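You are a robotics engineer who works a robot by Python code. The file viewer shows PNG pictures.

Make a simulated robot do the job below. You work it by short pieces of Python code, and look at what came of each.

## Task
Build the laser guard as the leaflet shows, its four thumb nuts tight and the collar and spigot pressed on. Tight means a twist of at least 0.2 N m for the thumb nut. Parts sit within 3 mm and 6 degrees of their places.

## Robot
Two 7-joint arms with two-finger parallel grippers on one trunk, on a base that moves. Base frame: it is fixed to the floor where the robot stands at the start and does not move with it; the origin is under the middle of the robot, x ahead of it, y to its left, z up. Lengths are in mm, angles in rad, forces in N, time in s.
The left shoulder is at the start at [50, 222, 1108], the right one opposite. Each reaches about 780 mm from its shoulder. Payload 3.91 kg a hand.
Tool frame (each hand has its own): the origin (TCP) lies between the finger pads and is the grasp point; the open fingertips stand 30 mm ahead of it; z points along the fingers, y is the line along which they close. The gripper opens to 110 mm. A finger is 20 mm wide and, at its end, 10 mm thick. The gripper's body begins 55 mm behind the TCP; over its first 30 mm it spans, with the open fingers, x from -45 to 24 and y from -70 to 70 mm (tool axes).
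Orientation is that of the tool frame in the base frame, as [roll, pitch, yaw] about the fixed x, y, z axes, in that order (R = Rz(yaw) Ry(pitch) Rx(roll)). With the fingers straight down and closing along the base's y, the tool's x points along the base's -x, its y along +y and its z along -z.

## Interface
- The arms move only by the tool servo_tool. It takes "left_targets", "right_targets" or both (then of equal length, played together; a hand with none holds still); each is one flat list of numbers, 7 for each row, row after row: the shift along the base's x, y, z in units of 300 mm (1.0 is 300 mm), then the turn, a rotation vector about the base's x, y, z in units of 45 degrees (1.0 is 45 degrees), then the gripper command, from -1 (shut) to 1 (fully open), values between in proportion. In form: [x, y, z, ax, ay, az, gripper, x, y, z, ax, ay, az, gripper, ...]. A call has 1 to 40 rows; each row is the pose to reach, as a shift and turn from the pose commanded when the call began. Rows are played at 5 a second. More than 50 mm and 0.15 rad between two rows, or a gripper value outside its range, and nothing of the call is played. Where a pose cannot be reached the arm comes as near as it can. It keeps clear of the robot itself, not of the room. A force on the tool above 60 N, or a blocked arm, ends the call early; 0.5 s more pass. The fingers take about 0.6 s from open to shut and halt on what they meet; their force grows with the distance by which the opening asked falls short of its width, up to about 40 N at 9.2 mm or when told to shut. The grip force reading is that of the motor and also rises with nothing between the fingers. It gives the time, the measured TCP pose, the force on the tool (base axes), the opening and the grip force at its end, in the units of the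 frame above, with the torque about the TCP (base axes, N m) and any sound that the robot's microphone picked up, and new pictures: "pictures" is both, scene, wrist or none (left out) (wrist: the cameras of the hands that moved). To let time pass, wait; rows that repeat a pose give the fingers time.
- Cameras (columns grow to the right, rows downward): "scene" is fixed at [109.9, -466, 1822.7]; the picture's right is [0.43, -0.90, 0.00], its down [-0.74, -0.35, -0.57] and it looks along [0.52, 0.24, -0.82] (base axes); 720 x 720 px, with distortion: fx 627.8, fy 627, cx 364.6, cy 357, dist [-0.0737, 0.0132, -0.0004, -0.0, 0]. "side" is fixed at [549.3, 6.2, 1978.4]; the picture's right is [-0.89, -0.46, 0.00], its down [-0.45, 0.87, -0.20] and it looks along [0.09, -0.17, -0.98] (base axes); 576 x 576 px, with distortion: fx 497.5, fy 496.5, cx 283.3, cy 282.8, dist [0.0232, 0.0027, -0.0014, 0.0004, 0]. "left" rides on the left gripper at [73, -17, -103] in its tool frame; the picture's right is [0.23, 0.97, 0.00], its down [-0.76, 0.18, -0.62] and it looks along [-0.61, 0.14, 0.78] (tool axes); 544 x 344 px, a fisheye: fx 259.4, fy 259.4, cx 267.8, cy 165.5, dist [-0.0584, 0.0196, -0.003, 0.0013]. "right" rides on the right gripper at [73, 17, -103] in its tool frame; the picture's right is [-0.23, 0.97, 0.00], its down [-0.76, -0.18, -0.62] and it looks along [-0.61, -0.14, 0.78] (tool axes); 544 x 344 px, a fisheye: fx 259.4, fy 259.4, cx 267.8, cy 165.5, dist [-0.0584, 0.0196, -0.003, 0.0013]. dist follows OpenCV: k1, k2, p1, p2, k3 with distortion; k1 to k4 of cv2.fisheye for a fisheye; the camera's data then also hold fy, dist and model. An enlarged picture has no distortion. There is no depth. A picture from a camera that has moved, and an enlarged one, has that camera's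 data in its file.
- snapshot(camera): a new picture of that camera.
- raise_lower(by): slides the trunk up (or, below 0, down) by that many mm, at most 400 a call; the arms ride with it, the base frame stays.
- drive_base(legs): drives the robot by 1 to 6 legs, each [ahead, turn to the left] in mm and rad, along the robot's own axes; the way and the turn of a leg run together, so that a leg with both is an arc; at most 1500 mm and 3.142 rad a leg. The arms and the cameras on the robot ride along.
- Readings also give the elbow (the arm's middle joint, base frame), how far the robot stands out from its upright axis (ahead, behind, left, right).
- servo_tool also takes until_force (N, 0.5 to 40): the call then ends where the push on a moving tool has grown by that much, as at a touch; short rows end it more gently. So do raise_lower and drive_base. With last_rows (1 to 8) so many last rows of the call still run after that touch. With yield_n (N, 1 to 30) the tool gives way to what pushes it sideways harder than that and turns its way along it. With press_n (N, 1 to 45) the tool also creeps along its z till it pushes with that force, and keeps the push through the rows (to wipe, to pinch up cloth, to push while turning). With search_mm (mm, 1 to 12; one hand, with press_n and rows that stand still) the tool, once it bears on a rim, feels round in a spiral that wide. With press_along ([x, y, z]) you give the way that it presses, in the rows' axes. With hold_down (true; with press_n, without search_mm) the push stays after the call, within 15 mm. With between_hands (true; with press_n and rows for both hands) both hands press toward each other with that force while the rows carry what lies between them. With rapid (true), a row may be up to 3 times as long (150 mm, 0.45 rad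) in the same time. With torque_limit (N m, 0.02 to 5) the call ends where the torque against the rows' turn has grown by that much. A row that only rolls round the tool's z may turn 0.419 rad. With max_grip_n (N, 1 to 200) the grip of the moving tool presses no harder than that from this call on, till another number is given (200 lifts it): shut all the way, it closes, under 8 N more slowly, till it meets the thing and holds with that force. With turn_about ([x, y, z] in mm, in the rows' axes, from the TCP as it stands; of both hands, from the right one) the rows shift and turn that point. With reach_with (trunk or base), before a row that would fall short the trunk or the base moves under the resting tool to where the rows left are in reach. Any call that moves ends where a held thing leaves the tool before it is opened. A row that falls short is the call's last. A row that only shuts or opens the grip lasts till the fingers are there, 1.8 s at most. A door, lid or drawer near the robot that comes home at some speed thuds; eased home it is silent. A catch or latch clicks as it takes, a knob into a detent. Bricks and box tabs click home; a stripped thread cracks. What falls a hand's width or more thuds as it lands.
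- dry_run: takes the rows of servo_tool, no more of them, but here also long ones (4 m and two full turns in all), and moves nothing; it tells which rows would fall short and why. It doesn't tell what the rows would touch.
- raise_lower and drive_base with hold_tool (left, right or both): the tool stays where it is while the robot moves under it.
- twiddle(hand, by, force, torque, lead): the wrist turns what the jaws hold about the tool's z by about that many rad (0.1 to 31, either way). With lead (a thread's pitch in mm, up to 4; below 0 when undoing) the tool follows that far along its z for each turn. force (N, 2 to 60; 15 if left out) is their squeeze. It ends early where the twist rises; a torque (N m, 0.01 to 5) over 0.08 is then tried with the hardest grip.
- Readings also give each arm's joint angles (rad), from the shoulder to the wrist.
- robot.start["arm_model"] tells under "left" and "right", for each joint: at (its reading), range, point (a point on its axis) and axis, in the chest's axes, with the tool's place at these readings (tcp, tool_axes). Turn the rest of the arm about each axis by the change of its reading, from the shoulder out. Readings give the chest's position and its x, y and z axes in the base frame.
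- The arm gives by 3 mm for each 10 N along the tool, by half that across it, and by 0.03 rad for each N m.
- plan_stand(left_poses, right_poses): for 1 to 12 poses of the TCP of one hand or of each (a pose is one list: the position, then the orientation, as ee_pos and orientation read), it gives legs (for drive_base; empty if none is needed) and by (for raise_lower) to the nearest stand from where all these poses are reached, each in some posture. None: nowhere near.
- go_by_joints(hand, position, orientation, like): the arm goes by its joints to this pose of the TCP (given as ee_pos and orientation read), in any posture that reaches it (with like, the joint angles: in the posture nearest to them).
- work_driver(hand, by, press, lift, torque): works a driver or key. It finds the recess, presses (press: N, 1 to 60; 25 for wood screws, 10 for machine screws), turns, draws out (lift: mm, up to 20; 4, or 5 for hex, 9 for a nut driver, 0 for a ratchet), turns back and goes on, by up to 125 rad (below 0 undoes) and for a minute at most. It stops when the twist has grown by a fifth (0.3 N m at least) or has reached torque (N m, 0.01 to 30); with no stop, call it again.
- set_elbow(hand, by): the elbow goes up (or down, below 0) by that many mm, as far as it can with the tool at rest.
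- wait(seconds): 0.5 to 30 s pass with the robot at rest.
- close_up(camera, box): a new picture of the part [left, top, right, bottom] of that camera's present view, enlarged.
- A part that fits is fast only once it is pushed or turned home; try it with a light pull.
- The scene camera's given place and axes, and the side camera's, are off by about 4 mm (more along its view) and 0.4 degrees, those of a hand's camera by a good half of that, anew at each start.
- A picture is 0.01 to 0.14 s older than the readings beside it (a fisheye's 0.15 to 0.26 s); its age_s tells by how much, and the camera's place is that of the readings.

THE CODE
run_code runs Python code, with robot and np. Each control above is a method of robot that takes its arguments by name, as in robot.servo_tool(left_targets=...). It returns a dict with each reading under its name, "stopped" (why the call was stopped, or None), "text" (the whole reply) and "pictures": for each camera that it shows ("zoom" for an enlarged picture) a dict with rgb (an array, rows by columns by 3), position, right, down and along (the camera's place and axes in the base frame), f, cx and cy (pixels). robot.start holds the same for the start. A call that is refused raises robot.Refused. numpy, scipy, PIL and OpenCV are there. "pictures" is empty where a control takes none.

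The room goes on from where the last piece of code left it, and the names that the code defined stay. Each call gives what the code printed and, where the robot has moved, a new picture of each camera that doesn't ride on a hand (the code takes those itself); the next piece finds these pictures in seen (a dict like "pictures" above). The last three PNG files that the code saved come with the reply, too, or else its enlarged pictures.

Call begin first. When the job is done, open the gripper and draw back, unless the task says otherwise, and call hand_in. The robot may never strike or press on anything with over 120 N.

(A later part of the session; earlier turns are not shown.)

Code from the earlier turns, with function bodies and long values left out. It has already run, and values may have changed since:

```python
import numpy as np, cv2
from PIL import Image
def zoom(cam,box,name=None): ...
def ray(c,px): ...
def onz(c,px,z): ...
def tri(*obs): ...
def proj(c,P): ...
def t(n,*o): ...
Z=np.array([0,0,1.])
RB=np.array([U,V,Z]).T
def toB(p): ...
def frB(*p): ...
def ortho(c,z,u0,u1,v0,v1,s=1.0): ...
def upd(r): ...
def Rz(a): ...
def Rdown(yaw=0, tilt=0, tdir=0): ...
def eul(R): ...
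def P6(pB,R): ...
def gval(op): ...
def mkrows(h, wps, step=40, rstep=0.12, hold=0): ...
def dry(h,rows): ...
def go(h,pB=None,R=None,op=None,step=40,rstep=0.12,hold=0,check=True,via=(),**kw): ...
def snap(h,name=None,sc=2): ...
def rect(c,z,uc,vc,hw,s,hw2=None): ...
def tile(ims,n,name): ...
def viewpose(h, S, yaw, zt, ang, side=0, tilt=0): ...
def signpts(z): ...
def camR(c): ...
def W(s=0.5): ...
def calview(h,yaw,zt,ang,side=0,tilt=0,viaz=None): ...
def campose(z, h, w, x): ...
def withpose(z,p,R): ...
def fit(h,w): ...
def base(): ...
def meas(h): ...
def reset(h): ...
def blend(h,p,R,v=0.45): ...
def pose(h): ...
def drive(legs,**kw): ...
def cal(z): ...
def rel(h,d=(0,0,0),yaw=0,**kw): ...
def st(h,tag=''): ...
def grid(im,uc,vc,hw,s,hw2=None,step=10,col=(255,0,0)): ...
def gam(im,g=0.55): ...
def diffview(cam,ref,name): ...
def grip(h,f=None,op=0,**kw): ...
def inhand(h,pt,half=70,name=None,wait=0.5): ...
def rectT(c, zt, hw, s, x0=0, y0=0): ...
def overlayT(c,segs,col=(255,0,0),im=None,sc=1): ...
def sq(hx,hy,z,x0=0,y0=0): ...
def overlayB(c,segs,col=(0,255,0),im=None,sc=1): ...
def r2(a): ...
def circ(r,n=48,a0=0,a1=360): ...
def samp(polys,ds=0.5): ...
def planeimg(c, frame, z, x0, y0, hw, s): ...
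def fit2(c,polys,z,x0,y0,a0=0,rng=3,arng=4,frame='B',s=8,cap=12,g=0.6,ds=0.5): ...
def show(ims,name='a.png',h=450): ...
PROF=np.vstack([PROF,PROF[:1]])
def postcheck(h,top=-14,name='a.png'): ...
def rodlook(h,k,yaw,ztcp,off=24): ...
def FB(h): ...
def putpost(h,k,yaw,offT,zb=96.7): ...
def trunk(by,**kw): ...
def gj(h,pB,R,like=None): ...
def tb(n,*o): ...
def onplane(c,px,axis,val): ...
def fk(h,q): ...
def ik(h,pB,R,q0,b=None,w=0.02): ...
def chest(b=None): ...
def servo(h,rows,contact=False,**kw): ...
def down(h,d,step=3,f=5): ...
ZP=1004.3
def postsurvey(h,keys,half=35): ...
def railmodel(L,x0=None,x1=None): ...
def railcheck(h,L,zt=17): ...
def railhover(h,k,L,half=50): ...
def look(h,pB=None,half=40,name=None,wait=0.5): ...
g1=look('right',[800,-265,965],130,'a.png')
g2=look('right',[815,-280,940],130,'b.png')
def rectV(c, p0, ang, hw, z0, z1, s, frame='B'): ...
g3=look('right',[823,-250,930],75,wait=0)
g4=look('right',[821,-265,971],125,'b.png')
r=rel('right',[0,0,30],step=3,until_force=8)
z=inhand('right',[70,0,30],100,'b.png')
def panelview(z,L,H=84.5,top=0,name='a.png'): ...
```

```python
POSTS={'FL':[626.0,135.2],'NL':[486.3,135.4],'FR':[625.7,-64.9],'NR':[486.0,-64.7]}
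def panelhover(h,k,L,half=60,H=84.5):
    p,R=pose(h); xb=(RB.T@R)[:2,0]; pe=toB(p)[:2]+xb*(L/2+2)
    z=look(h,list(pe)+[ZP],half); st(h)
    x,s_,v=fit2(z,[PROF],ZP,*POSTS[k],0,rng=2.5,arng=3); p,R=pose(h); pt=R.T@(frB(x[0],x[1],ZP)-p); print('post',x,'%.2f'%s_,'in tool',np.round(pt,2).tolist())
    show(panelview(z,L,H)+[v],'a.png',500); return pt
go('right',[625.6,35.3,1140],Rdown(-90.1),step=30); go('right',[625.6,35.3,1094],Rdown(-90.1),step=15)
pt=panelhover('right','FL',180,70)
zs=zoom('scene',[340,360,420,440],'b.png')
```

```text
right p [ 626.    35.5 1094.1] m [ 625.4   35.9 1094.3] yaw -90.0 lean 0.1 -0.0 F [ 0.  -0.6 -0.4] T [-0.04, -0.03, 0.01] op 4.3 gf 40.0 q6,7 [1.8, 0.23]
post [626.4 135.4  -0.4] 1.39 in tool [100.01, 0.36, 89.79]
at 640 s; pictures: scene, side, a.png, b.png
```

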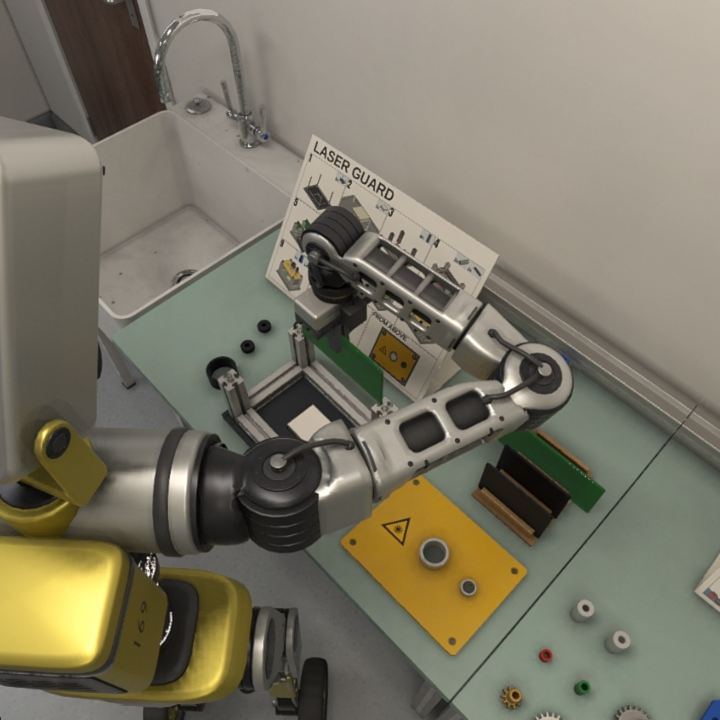

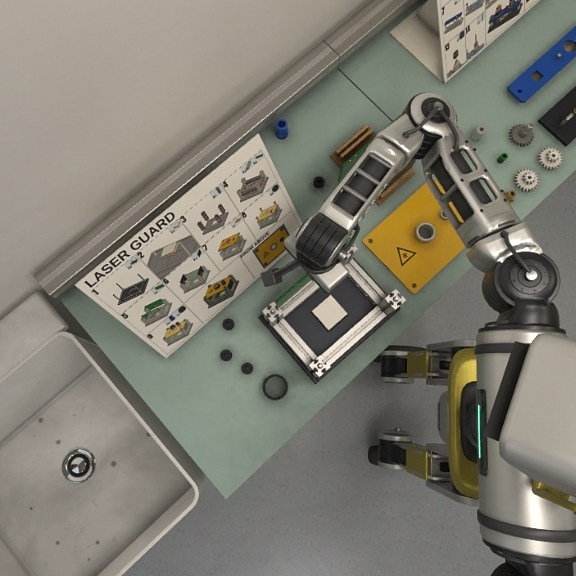

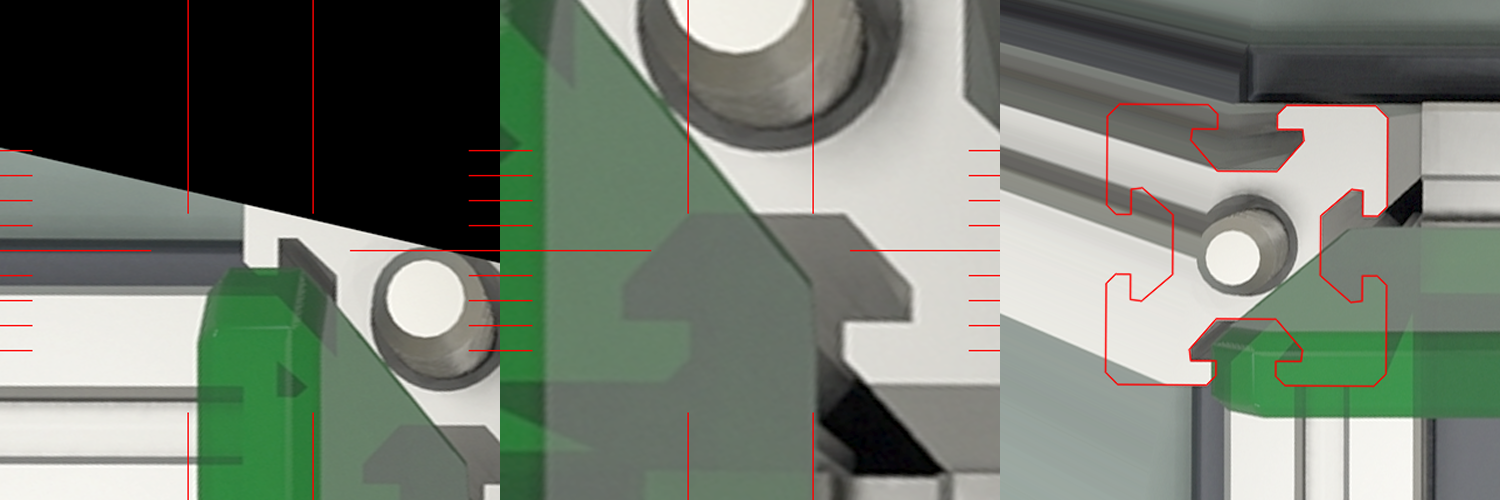

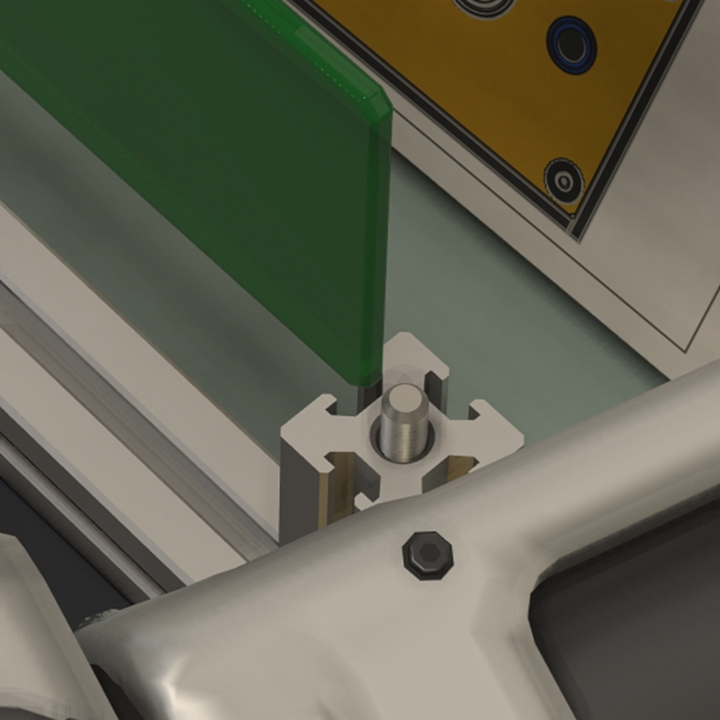

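```python
rel('right',[0.1,0.1,0],yaw=-0.1,contact=True); W()
s=down('right',14,step=1.2,f=3)
if not s: s=down('right',66,step=4,f=5)
if not s: s=down('right',19,step=1.0,f=7)
z=look('right',[626,120,1000],80,'a.png',wait=0); st('right')
zs=zoom('scene',[280,310,420,450],'b.png')
```

```text
down right p [ 626.1   35.6 1080.1] m [ 625.9   35.1 1079.9] yaw -90.1 lean 0.1 -0.0 F [ 0.4  0.3 -1.4] T [0.02, 0.01, -0.01] op 4.3 gf 40.2 q6,7 [1.77, 0.24]
down right p [ 626.1   35.6 1014.1] m [ 626.1   36.2 1014.4] yaw -90.1 lean 0.1 -0.0 F [-1.3  0.3 -1.2] T [0.03, 0.0, -0.04] op 4.3 gf 40.1 q6,7 [1.62, 0.22]
  !! stopped in row 16 (right hand): the force on the tool changed by as much as was asked; the commanded of 19 rows []
down right p [ 626.    35.7 1002.9] m [ 626.    35.7 1002.9] yaw -90.3 lean 0.1 0.1 F [-0.  -0.4  0.7] T [0.08, -0.0, 0.01] op 4.3 gf 40.2 q6,7 [1.6, 0.22]
 right p [ 626.7   35.4 1003.3] m [ 626.    35.7 1002.9] yaw -90.3 lean 0.1 0.0 F [-0.  -0.4  0.7] T [0.08, -0.0, 0.01] op 4.3 gf 40.2 q6,7 [1.6, 0.22]
at 653 s; pictures: scene, side, a.png, b.png
```

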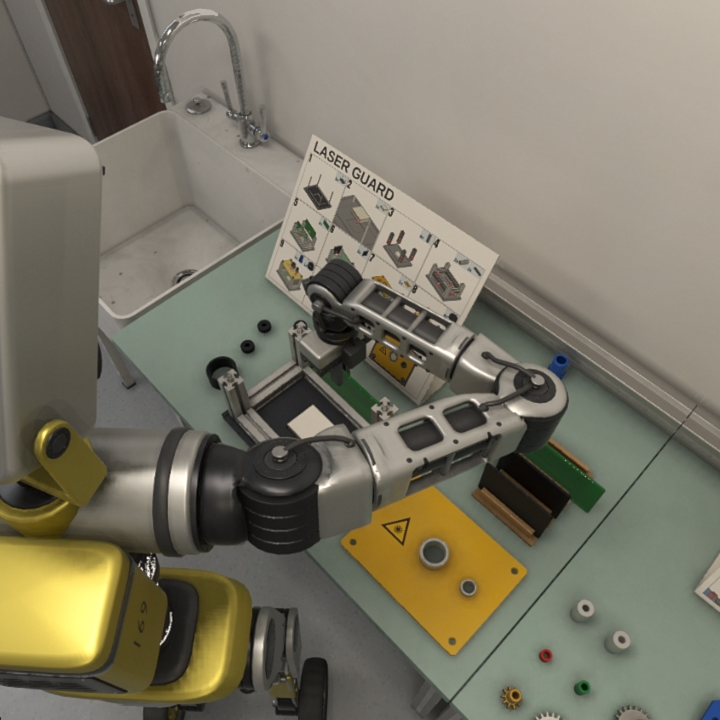

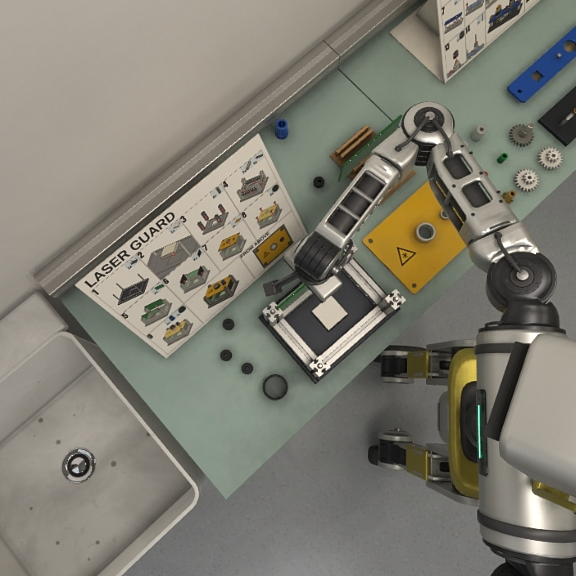

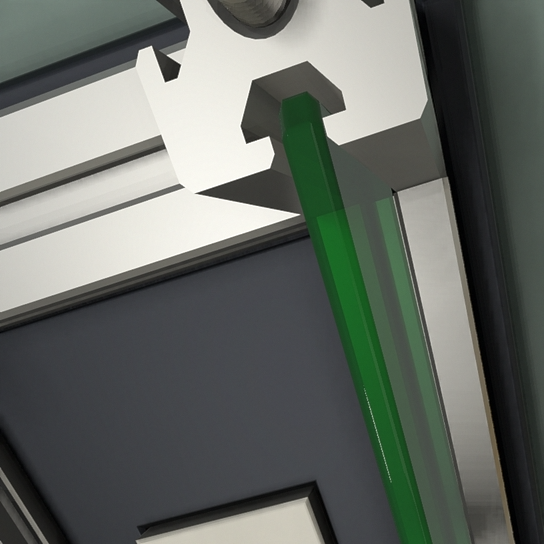

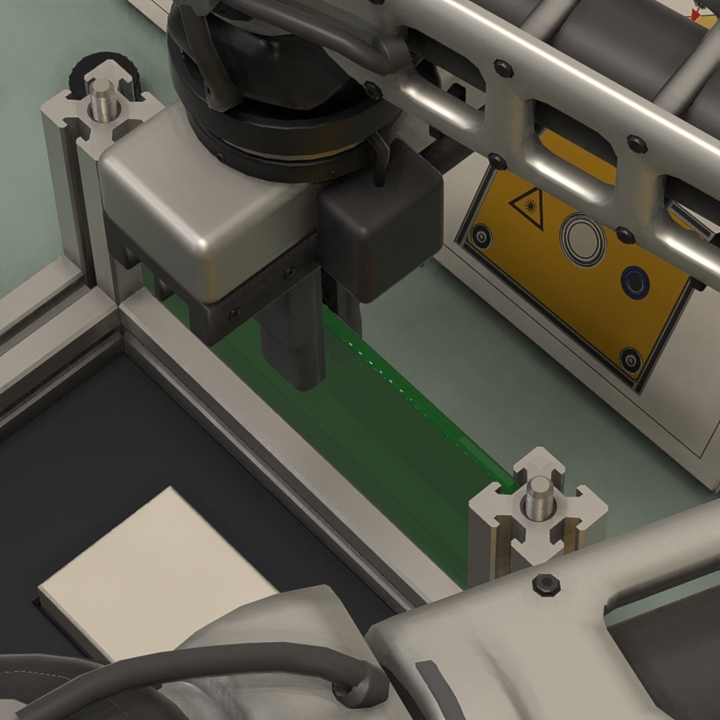

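```python
grip('right',op=25); rel('right',[0,0,40],step=10); rel('right',[0,0,90],step=30)
go('right',[680,-80,1135],Rdown(-70))
u,v,hd=base(); drive([[0,np.radians(18)-hd]])
go('right',[776.8,-278.3,1110],Rdown(-88.8),op=25); go('right',[776.8,-278.3,1045],Rdown(-88.8),step=20)
def panelmodel(L):
    return [np.array([[-L/2+3,s*2.5],[L/2-3,s*2.5]]) for s in (1,-1)]+[np.array([[s*(L/2-0.3),-1.5],[s*(L/2-0.3),1.5]]) for s in (1,-1)]*12
g4=look('right',[777,-265,971],130); st('right')
xb,s_,v=fit2(g4,panelmodel(180),970.3,776.8,-278.5,-88.8,rng=2,arng=1,s=6); print(xb,s_)
Image.fromarray(v[v.shape[0]//2-150:v.shape[0]//2+150]).save('a.png')
```

```text
base [188.2 -39. ] hd 45.1 chest z 1236.1 out [390.0, 293.0, 582.0, 581.0]
base [191.9 -40.8] hd 18.5 chest z 1236.1 out [390.0, 293.0, 582.0, 581.0]
 right p [ 777.2 -277.9 1044.7] m [ 777.8 -277.9 1044.8] yaw -88.8 lean -0.0 -0.0 F [ 0.1  0.6 -0.1] T [0.0, 0.02, -0.03] op 25.5 gf 0.0 q6,7 [1.71, -0.96]
[ 776.  -279.5  -88.6] 1.8579989490296216
at 663 s; pictures: scene, side, a.png
```

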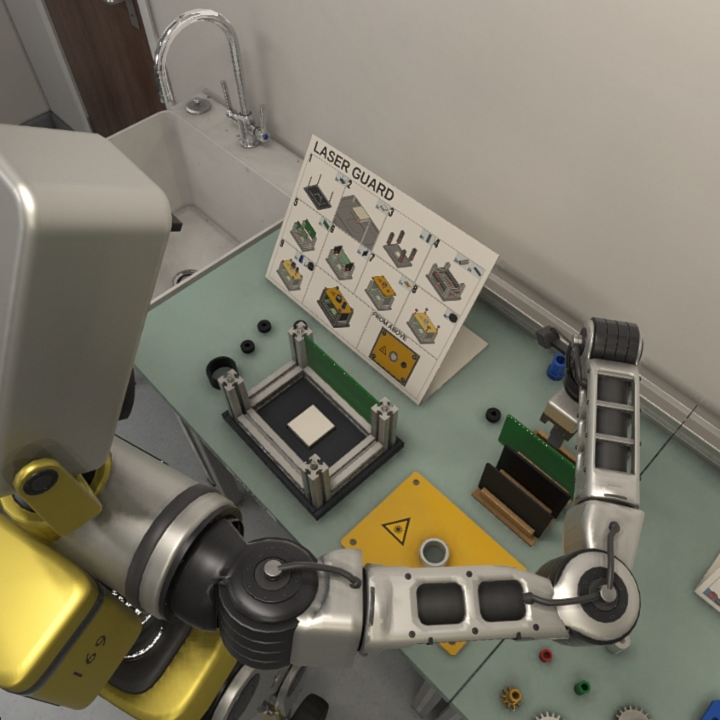

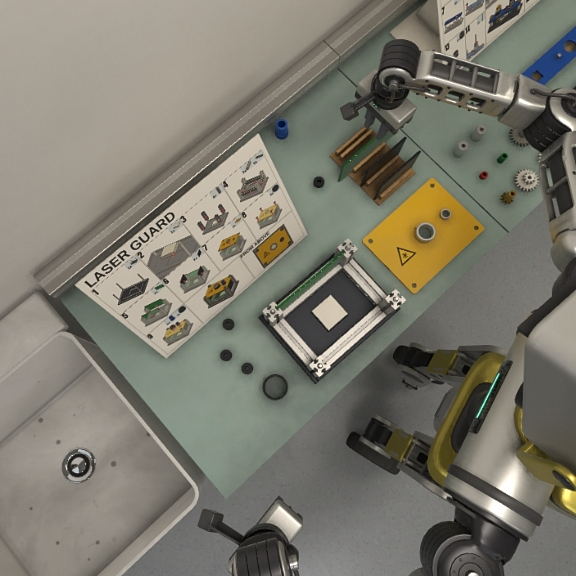

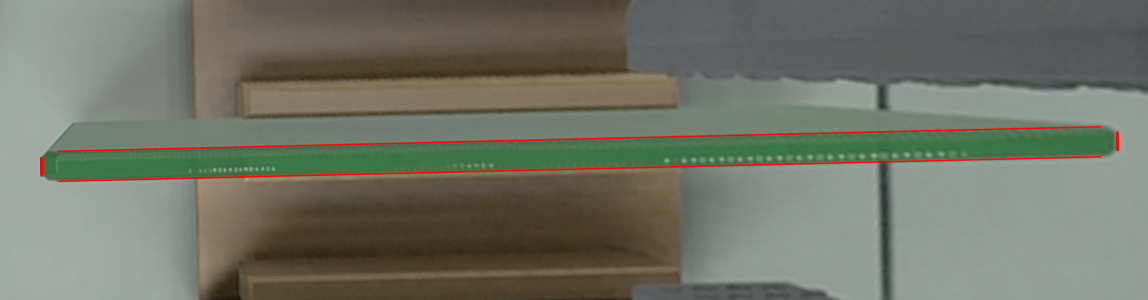

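```python
r=go('right',[776.2,-279.5,971],Rdown(-88.65),step=5,until_force=4); st('right'); assert not r['stopped']
grip('right',30); W(); st('right','grip')
r=rel('right',[0,0,30],step=3,until_force=8); st('right'); assert not r['stopped']
rel('right',[0,0,130],step=30)
go('right',[485.8,35.3,1135],Rdown(-90.1),via=[([600,-200,1135],None)],step=30); go('right',[485.8,35.3,1094],Rdown(-90.1),step=15)
pt=panelhover('right','NL',180,75)
print(dry('right',mkrows('right',[(pose('right')[0]-[0,0,100],None,None)],step=10))['text'])
```

```text
right p [ 776.3 -279.2  971.2] m [ 776.6 -278.6  971.7] yaw -88.7 lean -0.0 -0.0 F [-0.1 -0.1 -0.2] T [0.01, -0.01, 0.01] op 25.5 gf 0.1 q6,7 [1.52, -0.98]
grip right p [ 776.3 -279.2  971.2] m [ 776.2 -278.7  971.6] yaw -88.7 lean -0.0 -0.0 F [-0.3 -1.1  0.2] T [0.0, 0.05, 0.01] op 4.5 gf 28.8 q6,7 [1.51, -0.98]
 right p [ 776.3 -279.6 1001.2] m [ 776.1 -280.3 1001.3] yaw -88.7 lean -0.0 0.0 F [-0.7 -0.3 -0.3] T [-0.0, 0.01, 0.0] op 4.5 gf 28.9 q6,7 [1.59, -0.97]
 right p [ 485.6   35.1 1093.7] m [ 485.1   34.7 1093.6] yaw -90.0 lean 0.1 -0.2 F [ 0.4 -0.  -0.7] T [0.01, -0.05, 0.02] op 4.5 gf 29.3 q6,7 [1.66, 0.51]
post [486.5 135.6   0.1] 1.52 in tool [100.76, 0.77, 89.06]
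every row is in reach
at 677 s; pictures: scene, side, a.png
```

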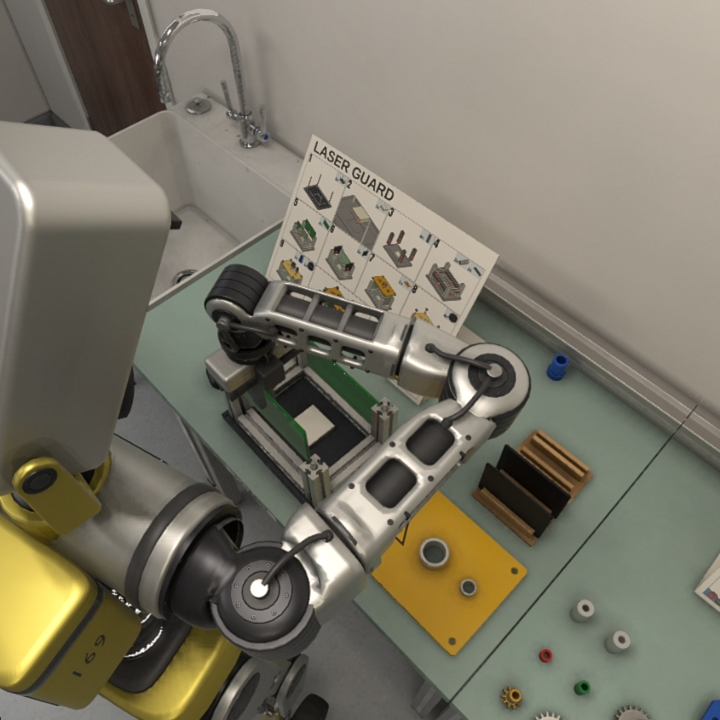

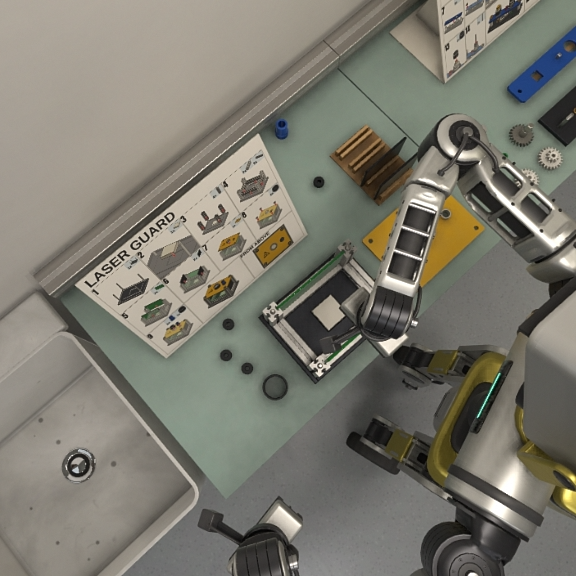

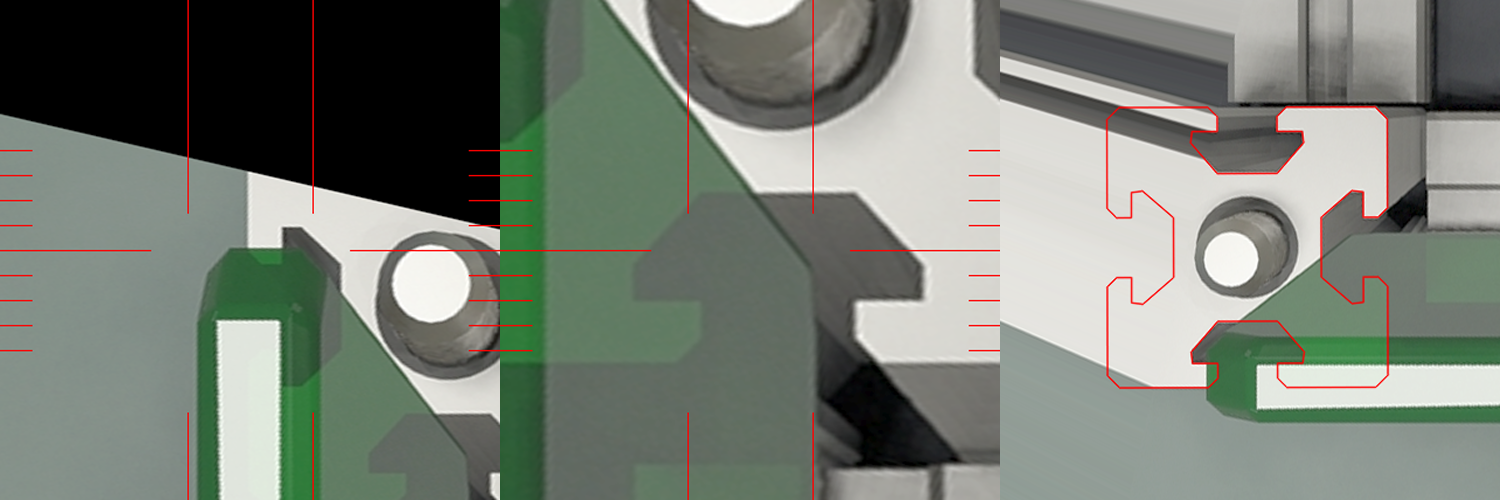

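```python
rel('right',[0.45,0.25,0],yaw=-0.1,contact=True); W()
s=down('right',14,step=1.2,f=3)
if not s: s=down('right',66,step=4,f=5)
if not s: s=down('right',19,step=1.0,f=7)
z=look('right',[486,120,1000],80,'a.png',wait=0); st('right')
zs=zoom('scene',[210,370,350,510],'b.png')
```

```text
down right p [ 486.    35.3 1079.7] m [ 486.    33.6 1079.8] yaw -90.1 lean 0.1 -0.2 F [-0.1  0.4 -1. ] T [-0.01, -0.03, 0.03] op 4.5 gf 28.9 q6,7 [1.64, 0.51]
down right p [ 486.    35.3 1013.7] m [ 486.1   33.9 1013.5] yaw -90.1 lean 0.1 -0.2 F [-0.8  0.6 -0.2] T [0.03, -0.01, 0.05] op 4.5 gf 29.0 q6,7 [1.55, 0.5]
  !! stopped in row 15 (right hand): the force on the tool changed by as much as was asked; the commanded of 19 rows []
down right p [ 485.7   35.1 1003.3] m [ 485.7   35.1 1003.3] yaw -90.2 lean 0.0 0.2 F [-0.4 -0.5  0.5] T [0.03, -0.02, 0.01] op 4.5 gf 29.3 q6,7 [1.53, 0.5]
 right p [ 486.    34.6 1004.1] m [ 485.7   35.1 1003.3] yaw -90.2 lean 0.0 0.2 F [-0.4 -0.5  0.5] T [0.03, -0.02, 0.01] op 4.5 gf 29.3 q6,7 [1.53, 0.5]
at 690 s; pictures: scene, side, a.png, b.png
```

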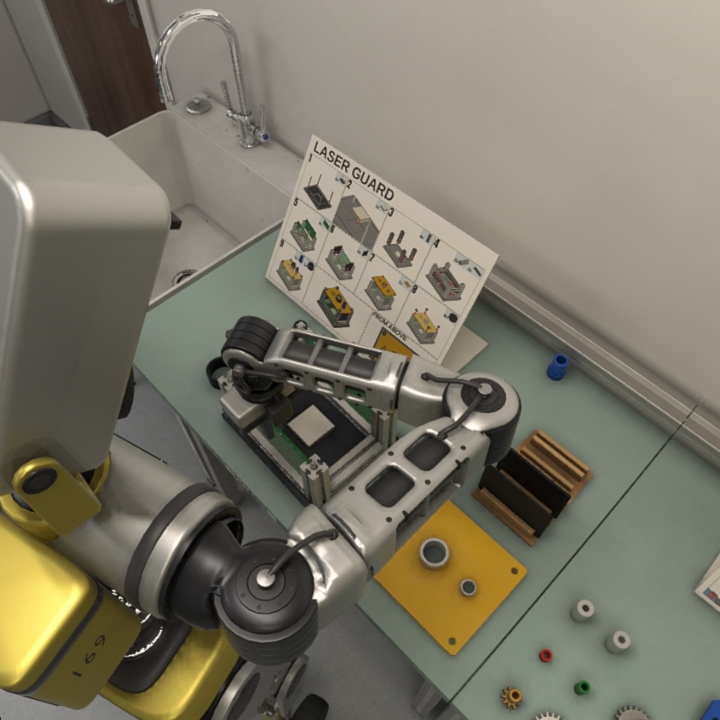

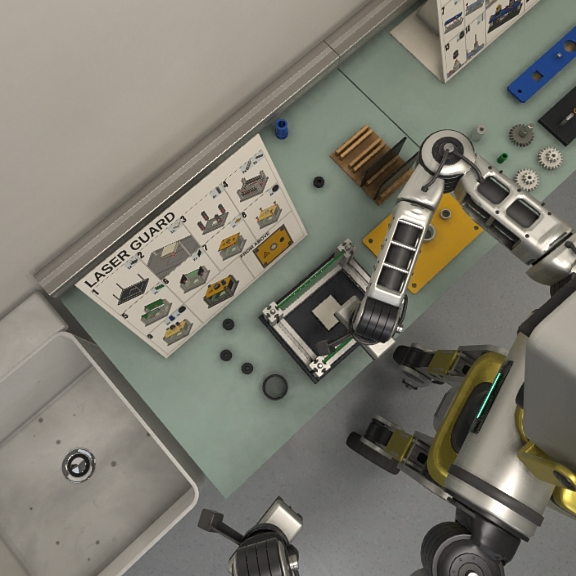

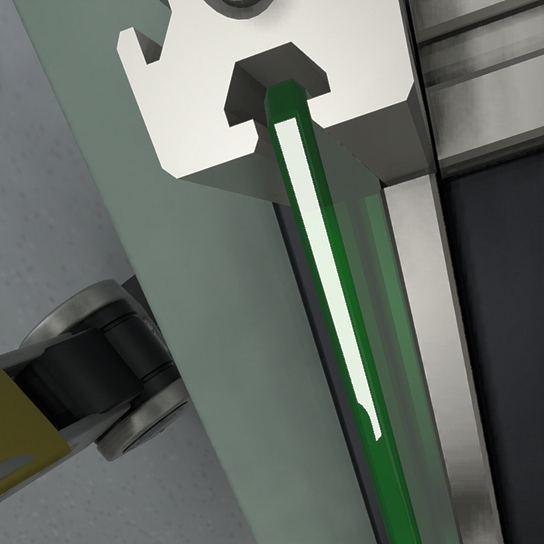

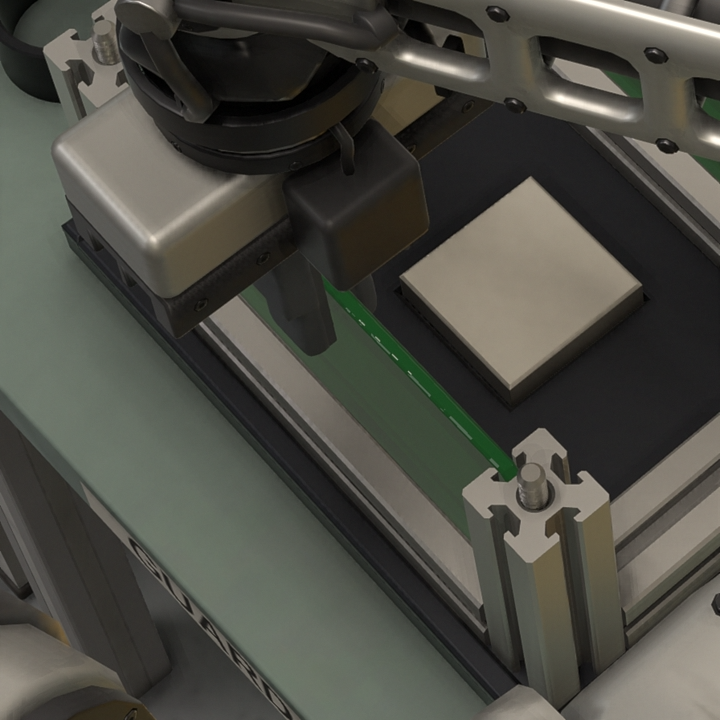

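```python
grip('right',op=25); rel('right',[0,0,40],step=10); rel('right',[0,0,80],step=30)
def panellook(uc,vc,L):
    go('right',[uc,vc,1110],Rdown(-88.7),op=25); go('right',[uc,vc,1040],Rdown(-88.7),step=20)
    g=look('right',[uc,vc+10,971],100); st('right')
    xb,s_,v=fit2(g,panelmodel(L),970.3,uc,vc,-88.7,rng=2,arng=1.5,s=9,g=0.45); print(xb,s_)
    Image.fromarray(v[v.shape[0]//2-200:v.shape[0]//2+200]).save('a.png'); return xb
xb=panellook(733,-279.5,120)
```

```text
right p [ 732.9 -279.7 1040.4] m [ 732.5 -279.1 1039.8] yaw -88.7 lean 0.2 -0.1 F [ 0.3  0.6 -0.4] T [0.01, -0.01, -0.01] op 24.6 gf 0.0 q6,7 [1.6, -0.85]
[ 732.1 -280.8  -88.7] 1.962782274661497
at 697 s; pictures: scene, side, a.png
```

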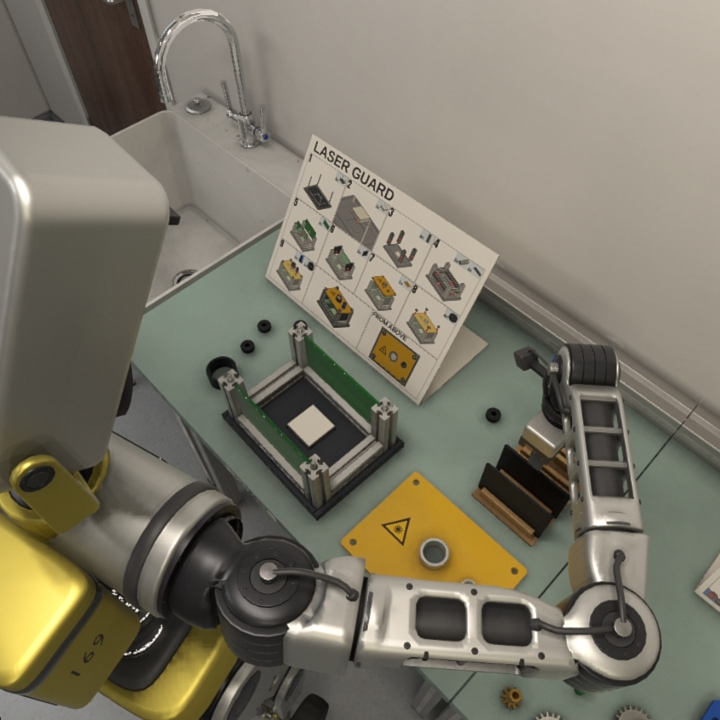

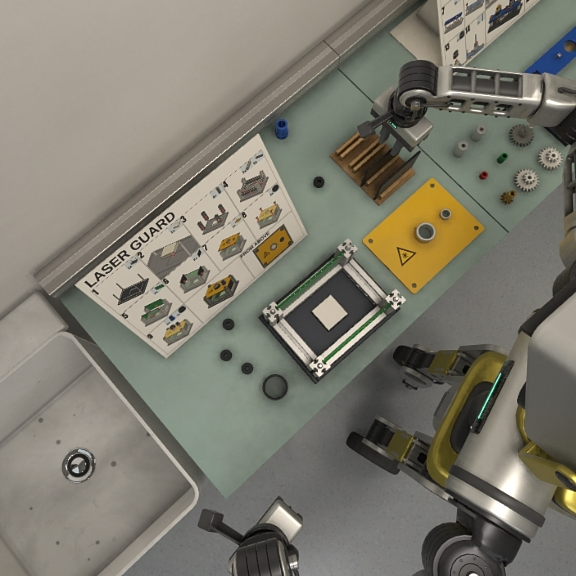

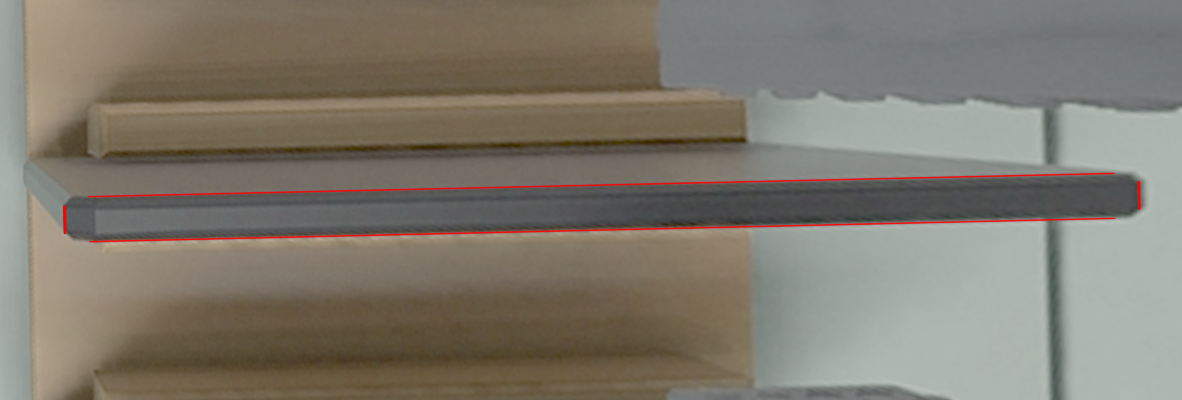

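```python
def panelpick(xb):
    r=go('right',[xb[0]+0.2,xb[1],971],Rdown(xb[2]),step=5,until_force=4); st('right'); assert not r['stopped']
    grip('right',30); W(); st('right','grip')
    r=rel('right',[0,0,30],step=3,until_force=8); st('right'); assert not r['stopped']
    rel('right',[0,0,135],step=30)
panelpick(xb)
go('right',[556.1,135.5,1137],Rdown(-180.1),via=[([620,-150,1137],Rdown(-130))],step=30); go('right',[556.1,135.5,1094],Rdown(-180.1),step=15)
pt=panelhover('right','FL',120,55)
print(dry('right',mkrows('right',[(pose('right')[0]-[0,0,100],None,None)],step=10))['text'])
```

```text
right p [ 732.2 -280.8  971. ] m [ 732.1 -280.8  971. ] yaw -88.7 lean -0.1 -0.0 F [-0.2 -0.5  0.4] T [-0.01, -0.01, 0.01] op 24.6 gf 0.1 q6,7 [1.41, -0.86]
grip right p [ 732.2 -280.8  971. ] m [ 731.9 -281.   970.9] yaw -88.7 lean -0.1 -0.0 F [ 0.2 -0.6  0.3] T [0.01, 0.01, 0.0] op 4.3 gf 40.3 q6,7 [1.41, -0.86]
 right p [ 732.3 -281.2 1001. ] m [ 732.3 -282.1 1001.1] yaw -88.6 lean -0.1 -0.1 F [ 0.7  0.8 -0.8] T [-0.02, -0.02, -0.02] op 4.3 gf 39.9 q6,7 [1.49, -0.86]
 right p [ 556.2  135.9 1093.6] m [ 555.8  136.8 1093.2] yaw 180.0 lean -0.0 0.1 F [-0.2  0.9 -0.3] T [0.02, -0.01, 0.01] op 4.3 gf 40.0 q6,7 [1.64, 1.77]
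post [626.4 133.9  -0.1] 1.75 in tool [70.23, 2.12, 89.31]
every row is in reach
at 711 s; pictures: scene, side, a.png
```

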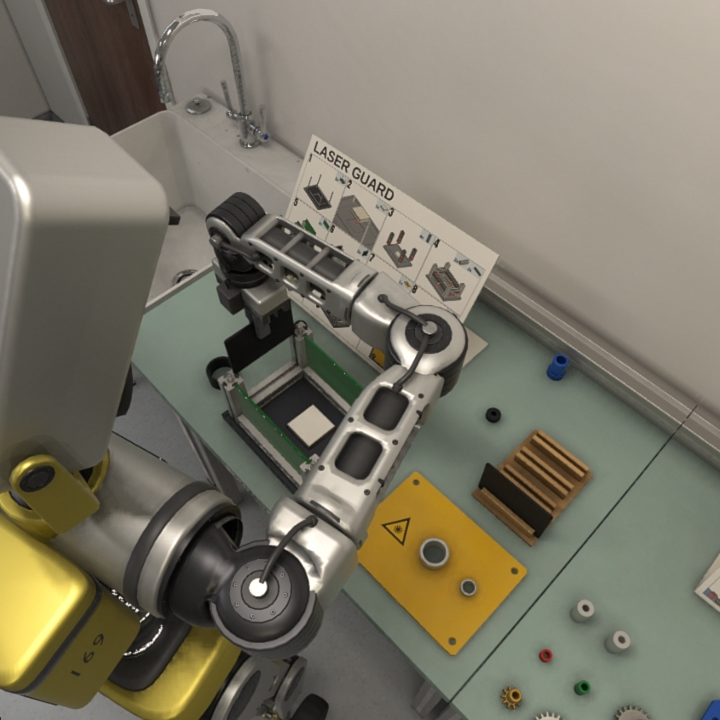

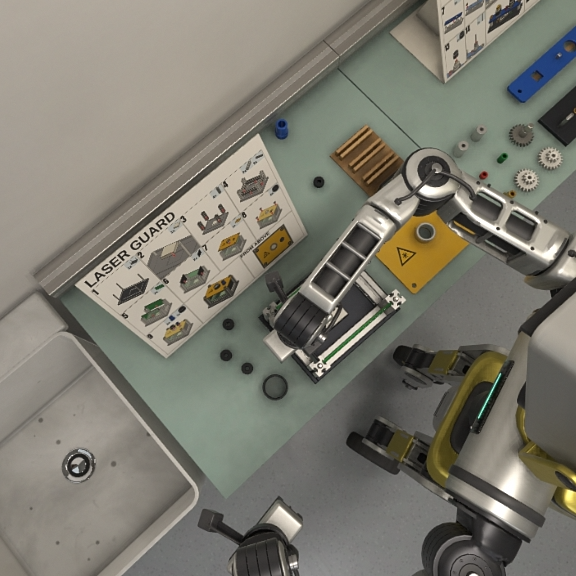

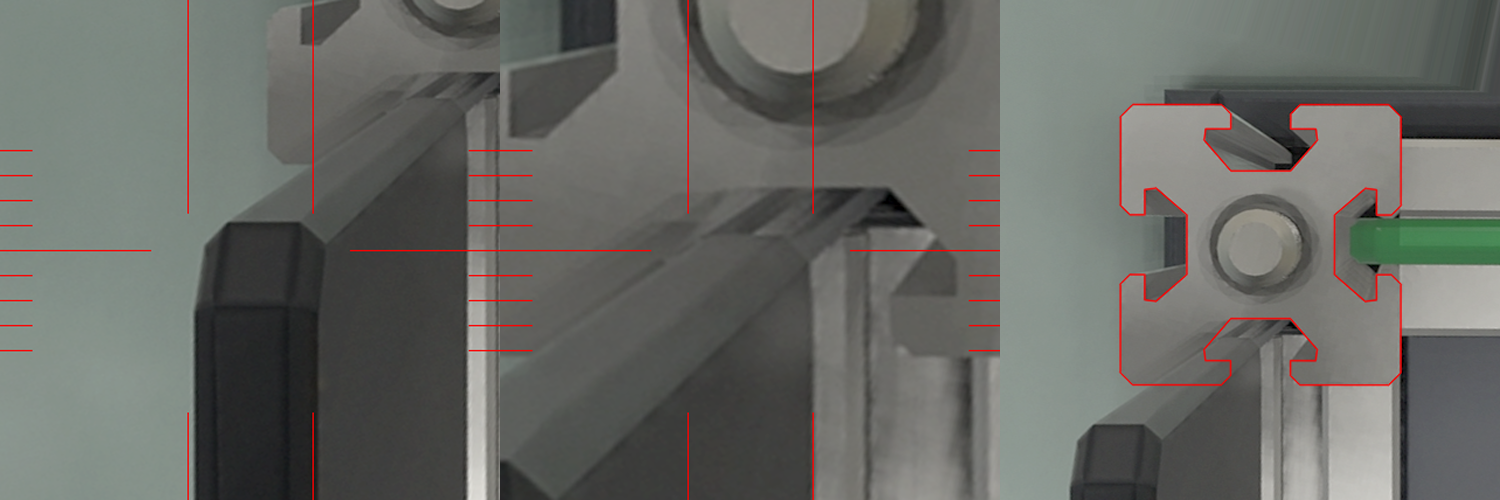

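```python
rel('right',[-0.45,-1.95,0],yaw=-0.1,contact=True)
pt=panelhover('right','FL',120,55)
z=look('right',POSTS['NL']+[ZP],40,'b.png',wait=0)
x,s_,v=fit2(z,[PROF],ZP,*POSTS['NL'],0,rng=2.5,arng=3); p,R=pose('right'); print(x,s_,R.T@(frB(x[0],x[1],ZP)-p)); show([z['rgb'],v],'b.png')
```

```text
right p [ 556.2  134.2 1093.8] m [ 556.   134.8 1094. ] yaw 179.7 lean 0.0 0.1 F [ 0.4  0.5 -1.7] T [-0.01, 0.01, 0.05] op 4.3 gf 40.0 q6,7 [1.64, 1.78]
post [626.7 134.5   0.1] 1.67 in tool [70.41, -0.47, 89.48]
[484.  137.8  -1.2] 0.33943872957426136 [-72.2  -3.1  89.5]
at 712 s; pictures: scene, side, a.png, b.png
```

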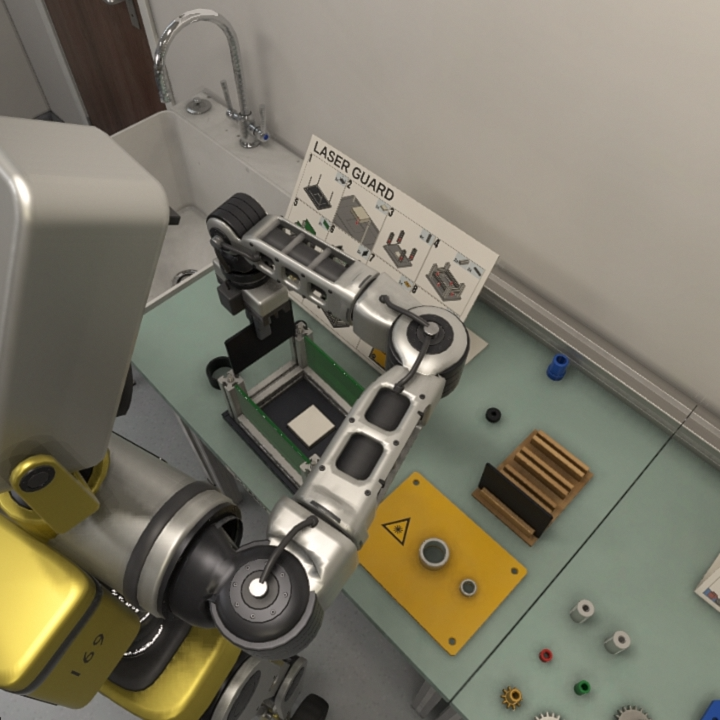

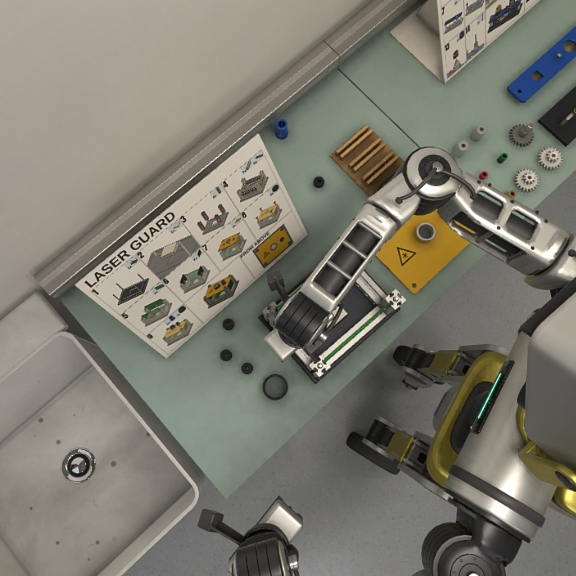

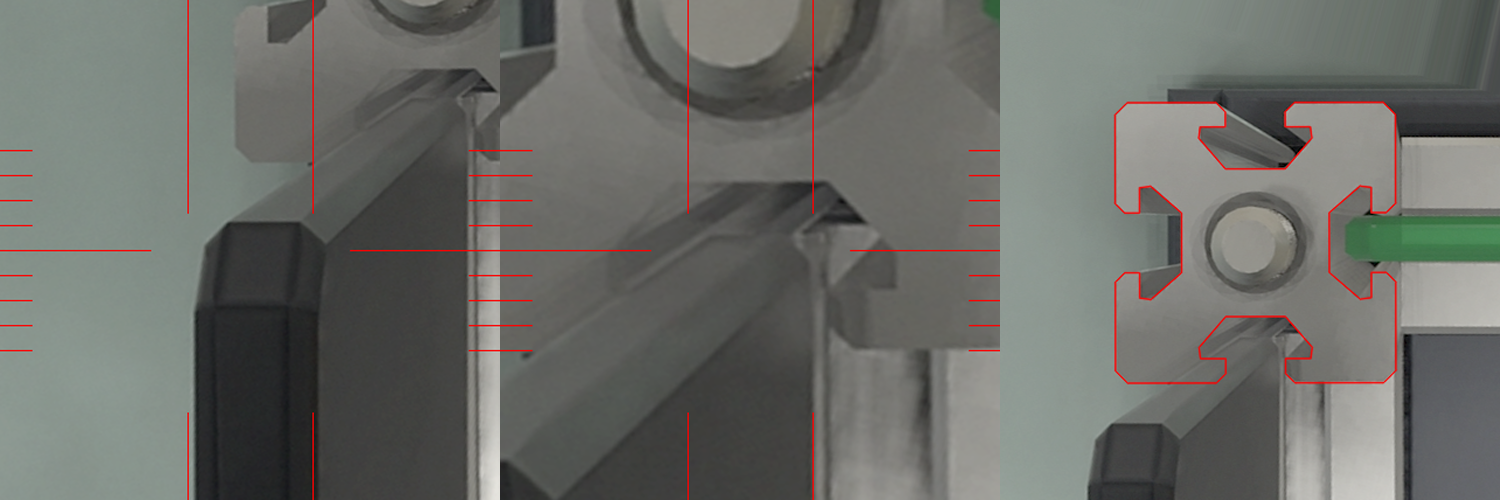

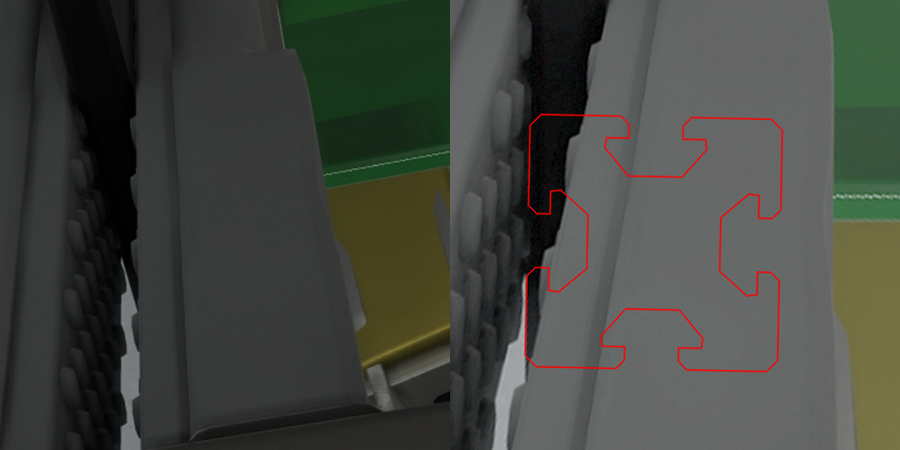

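```python
rel('right',[-0.2,0.35,0],yaw=0.2,contact=True); W()
s=down('right',14,step=1.2,f=3)
if not s: s=down('right',66,step=4,f=5)
if not s: s=down('right',19,step=1.0,f=7)
z=look('right',[612,135,1000],80,'a.png',wait=0); st('right')
zs=zoom('scene',[200,300,340,440],'b.png')
```

```text
down right p [ 556.   134.6 1079.8] m [ 555.6  134.4 1081.1] yaw 179.9 lean 0.0 0.1 F [-0.3 -0.6 -1.3] T [-0.0, -0.04, -0.03] op 4.3 gf 40.3 q6,7 [1.61, 1.78]
down right p [ 556.   134.6 1013.8] m [ 556.   134.7 1013.9] yaw 179.9 lean 0.0 0.1 F [ 0.1 -0.5 -0.8] T [-0.0, -0.02, 0.04] op 4.3 gf 39.9 q6,7 [1.51, 1.78]
  !! stopped in row 16 (right hand): the force on the tool changed by as much as was asked; the commanded of 19 rows []
down right p [ 554.6  133.1 1002.9] m [ 554.8  133.  1003.1] yaw -180.0 lean -0.1 0.1 F [ 0.1 -0.4  0. ] T [-0.03, 0.01, 0.02] op 4.3 gf 40.3 q6,7 [1.49, 1.78]
 right p [ 555.6  134.  1003.4] m [ 554.8  133.  1003.1] yaw 180.0 lean 0.0 0.1 F [ 0.1 -0.4  0. ] T [-0.03, 0.01, 0.02] op 4.3 gf 40.3 q6,7 [1.49, 1.78]
at 725 s; pictures: scene, side, a.png, b.png
```

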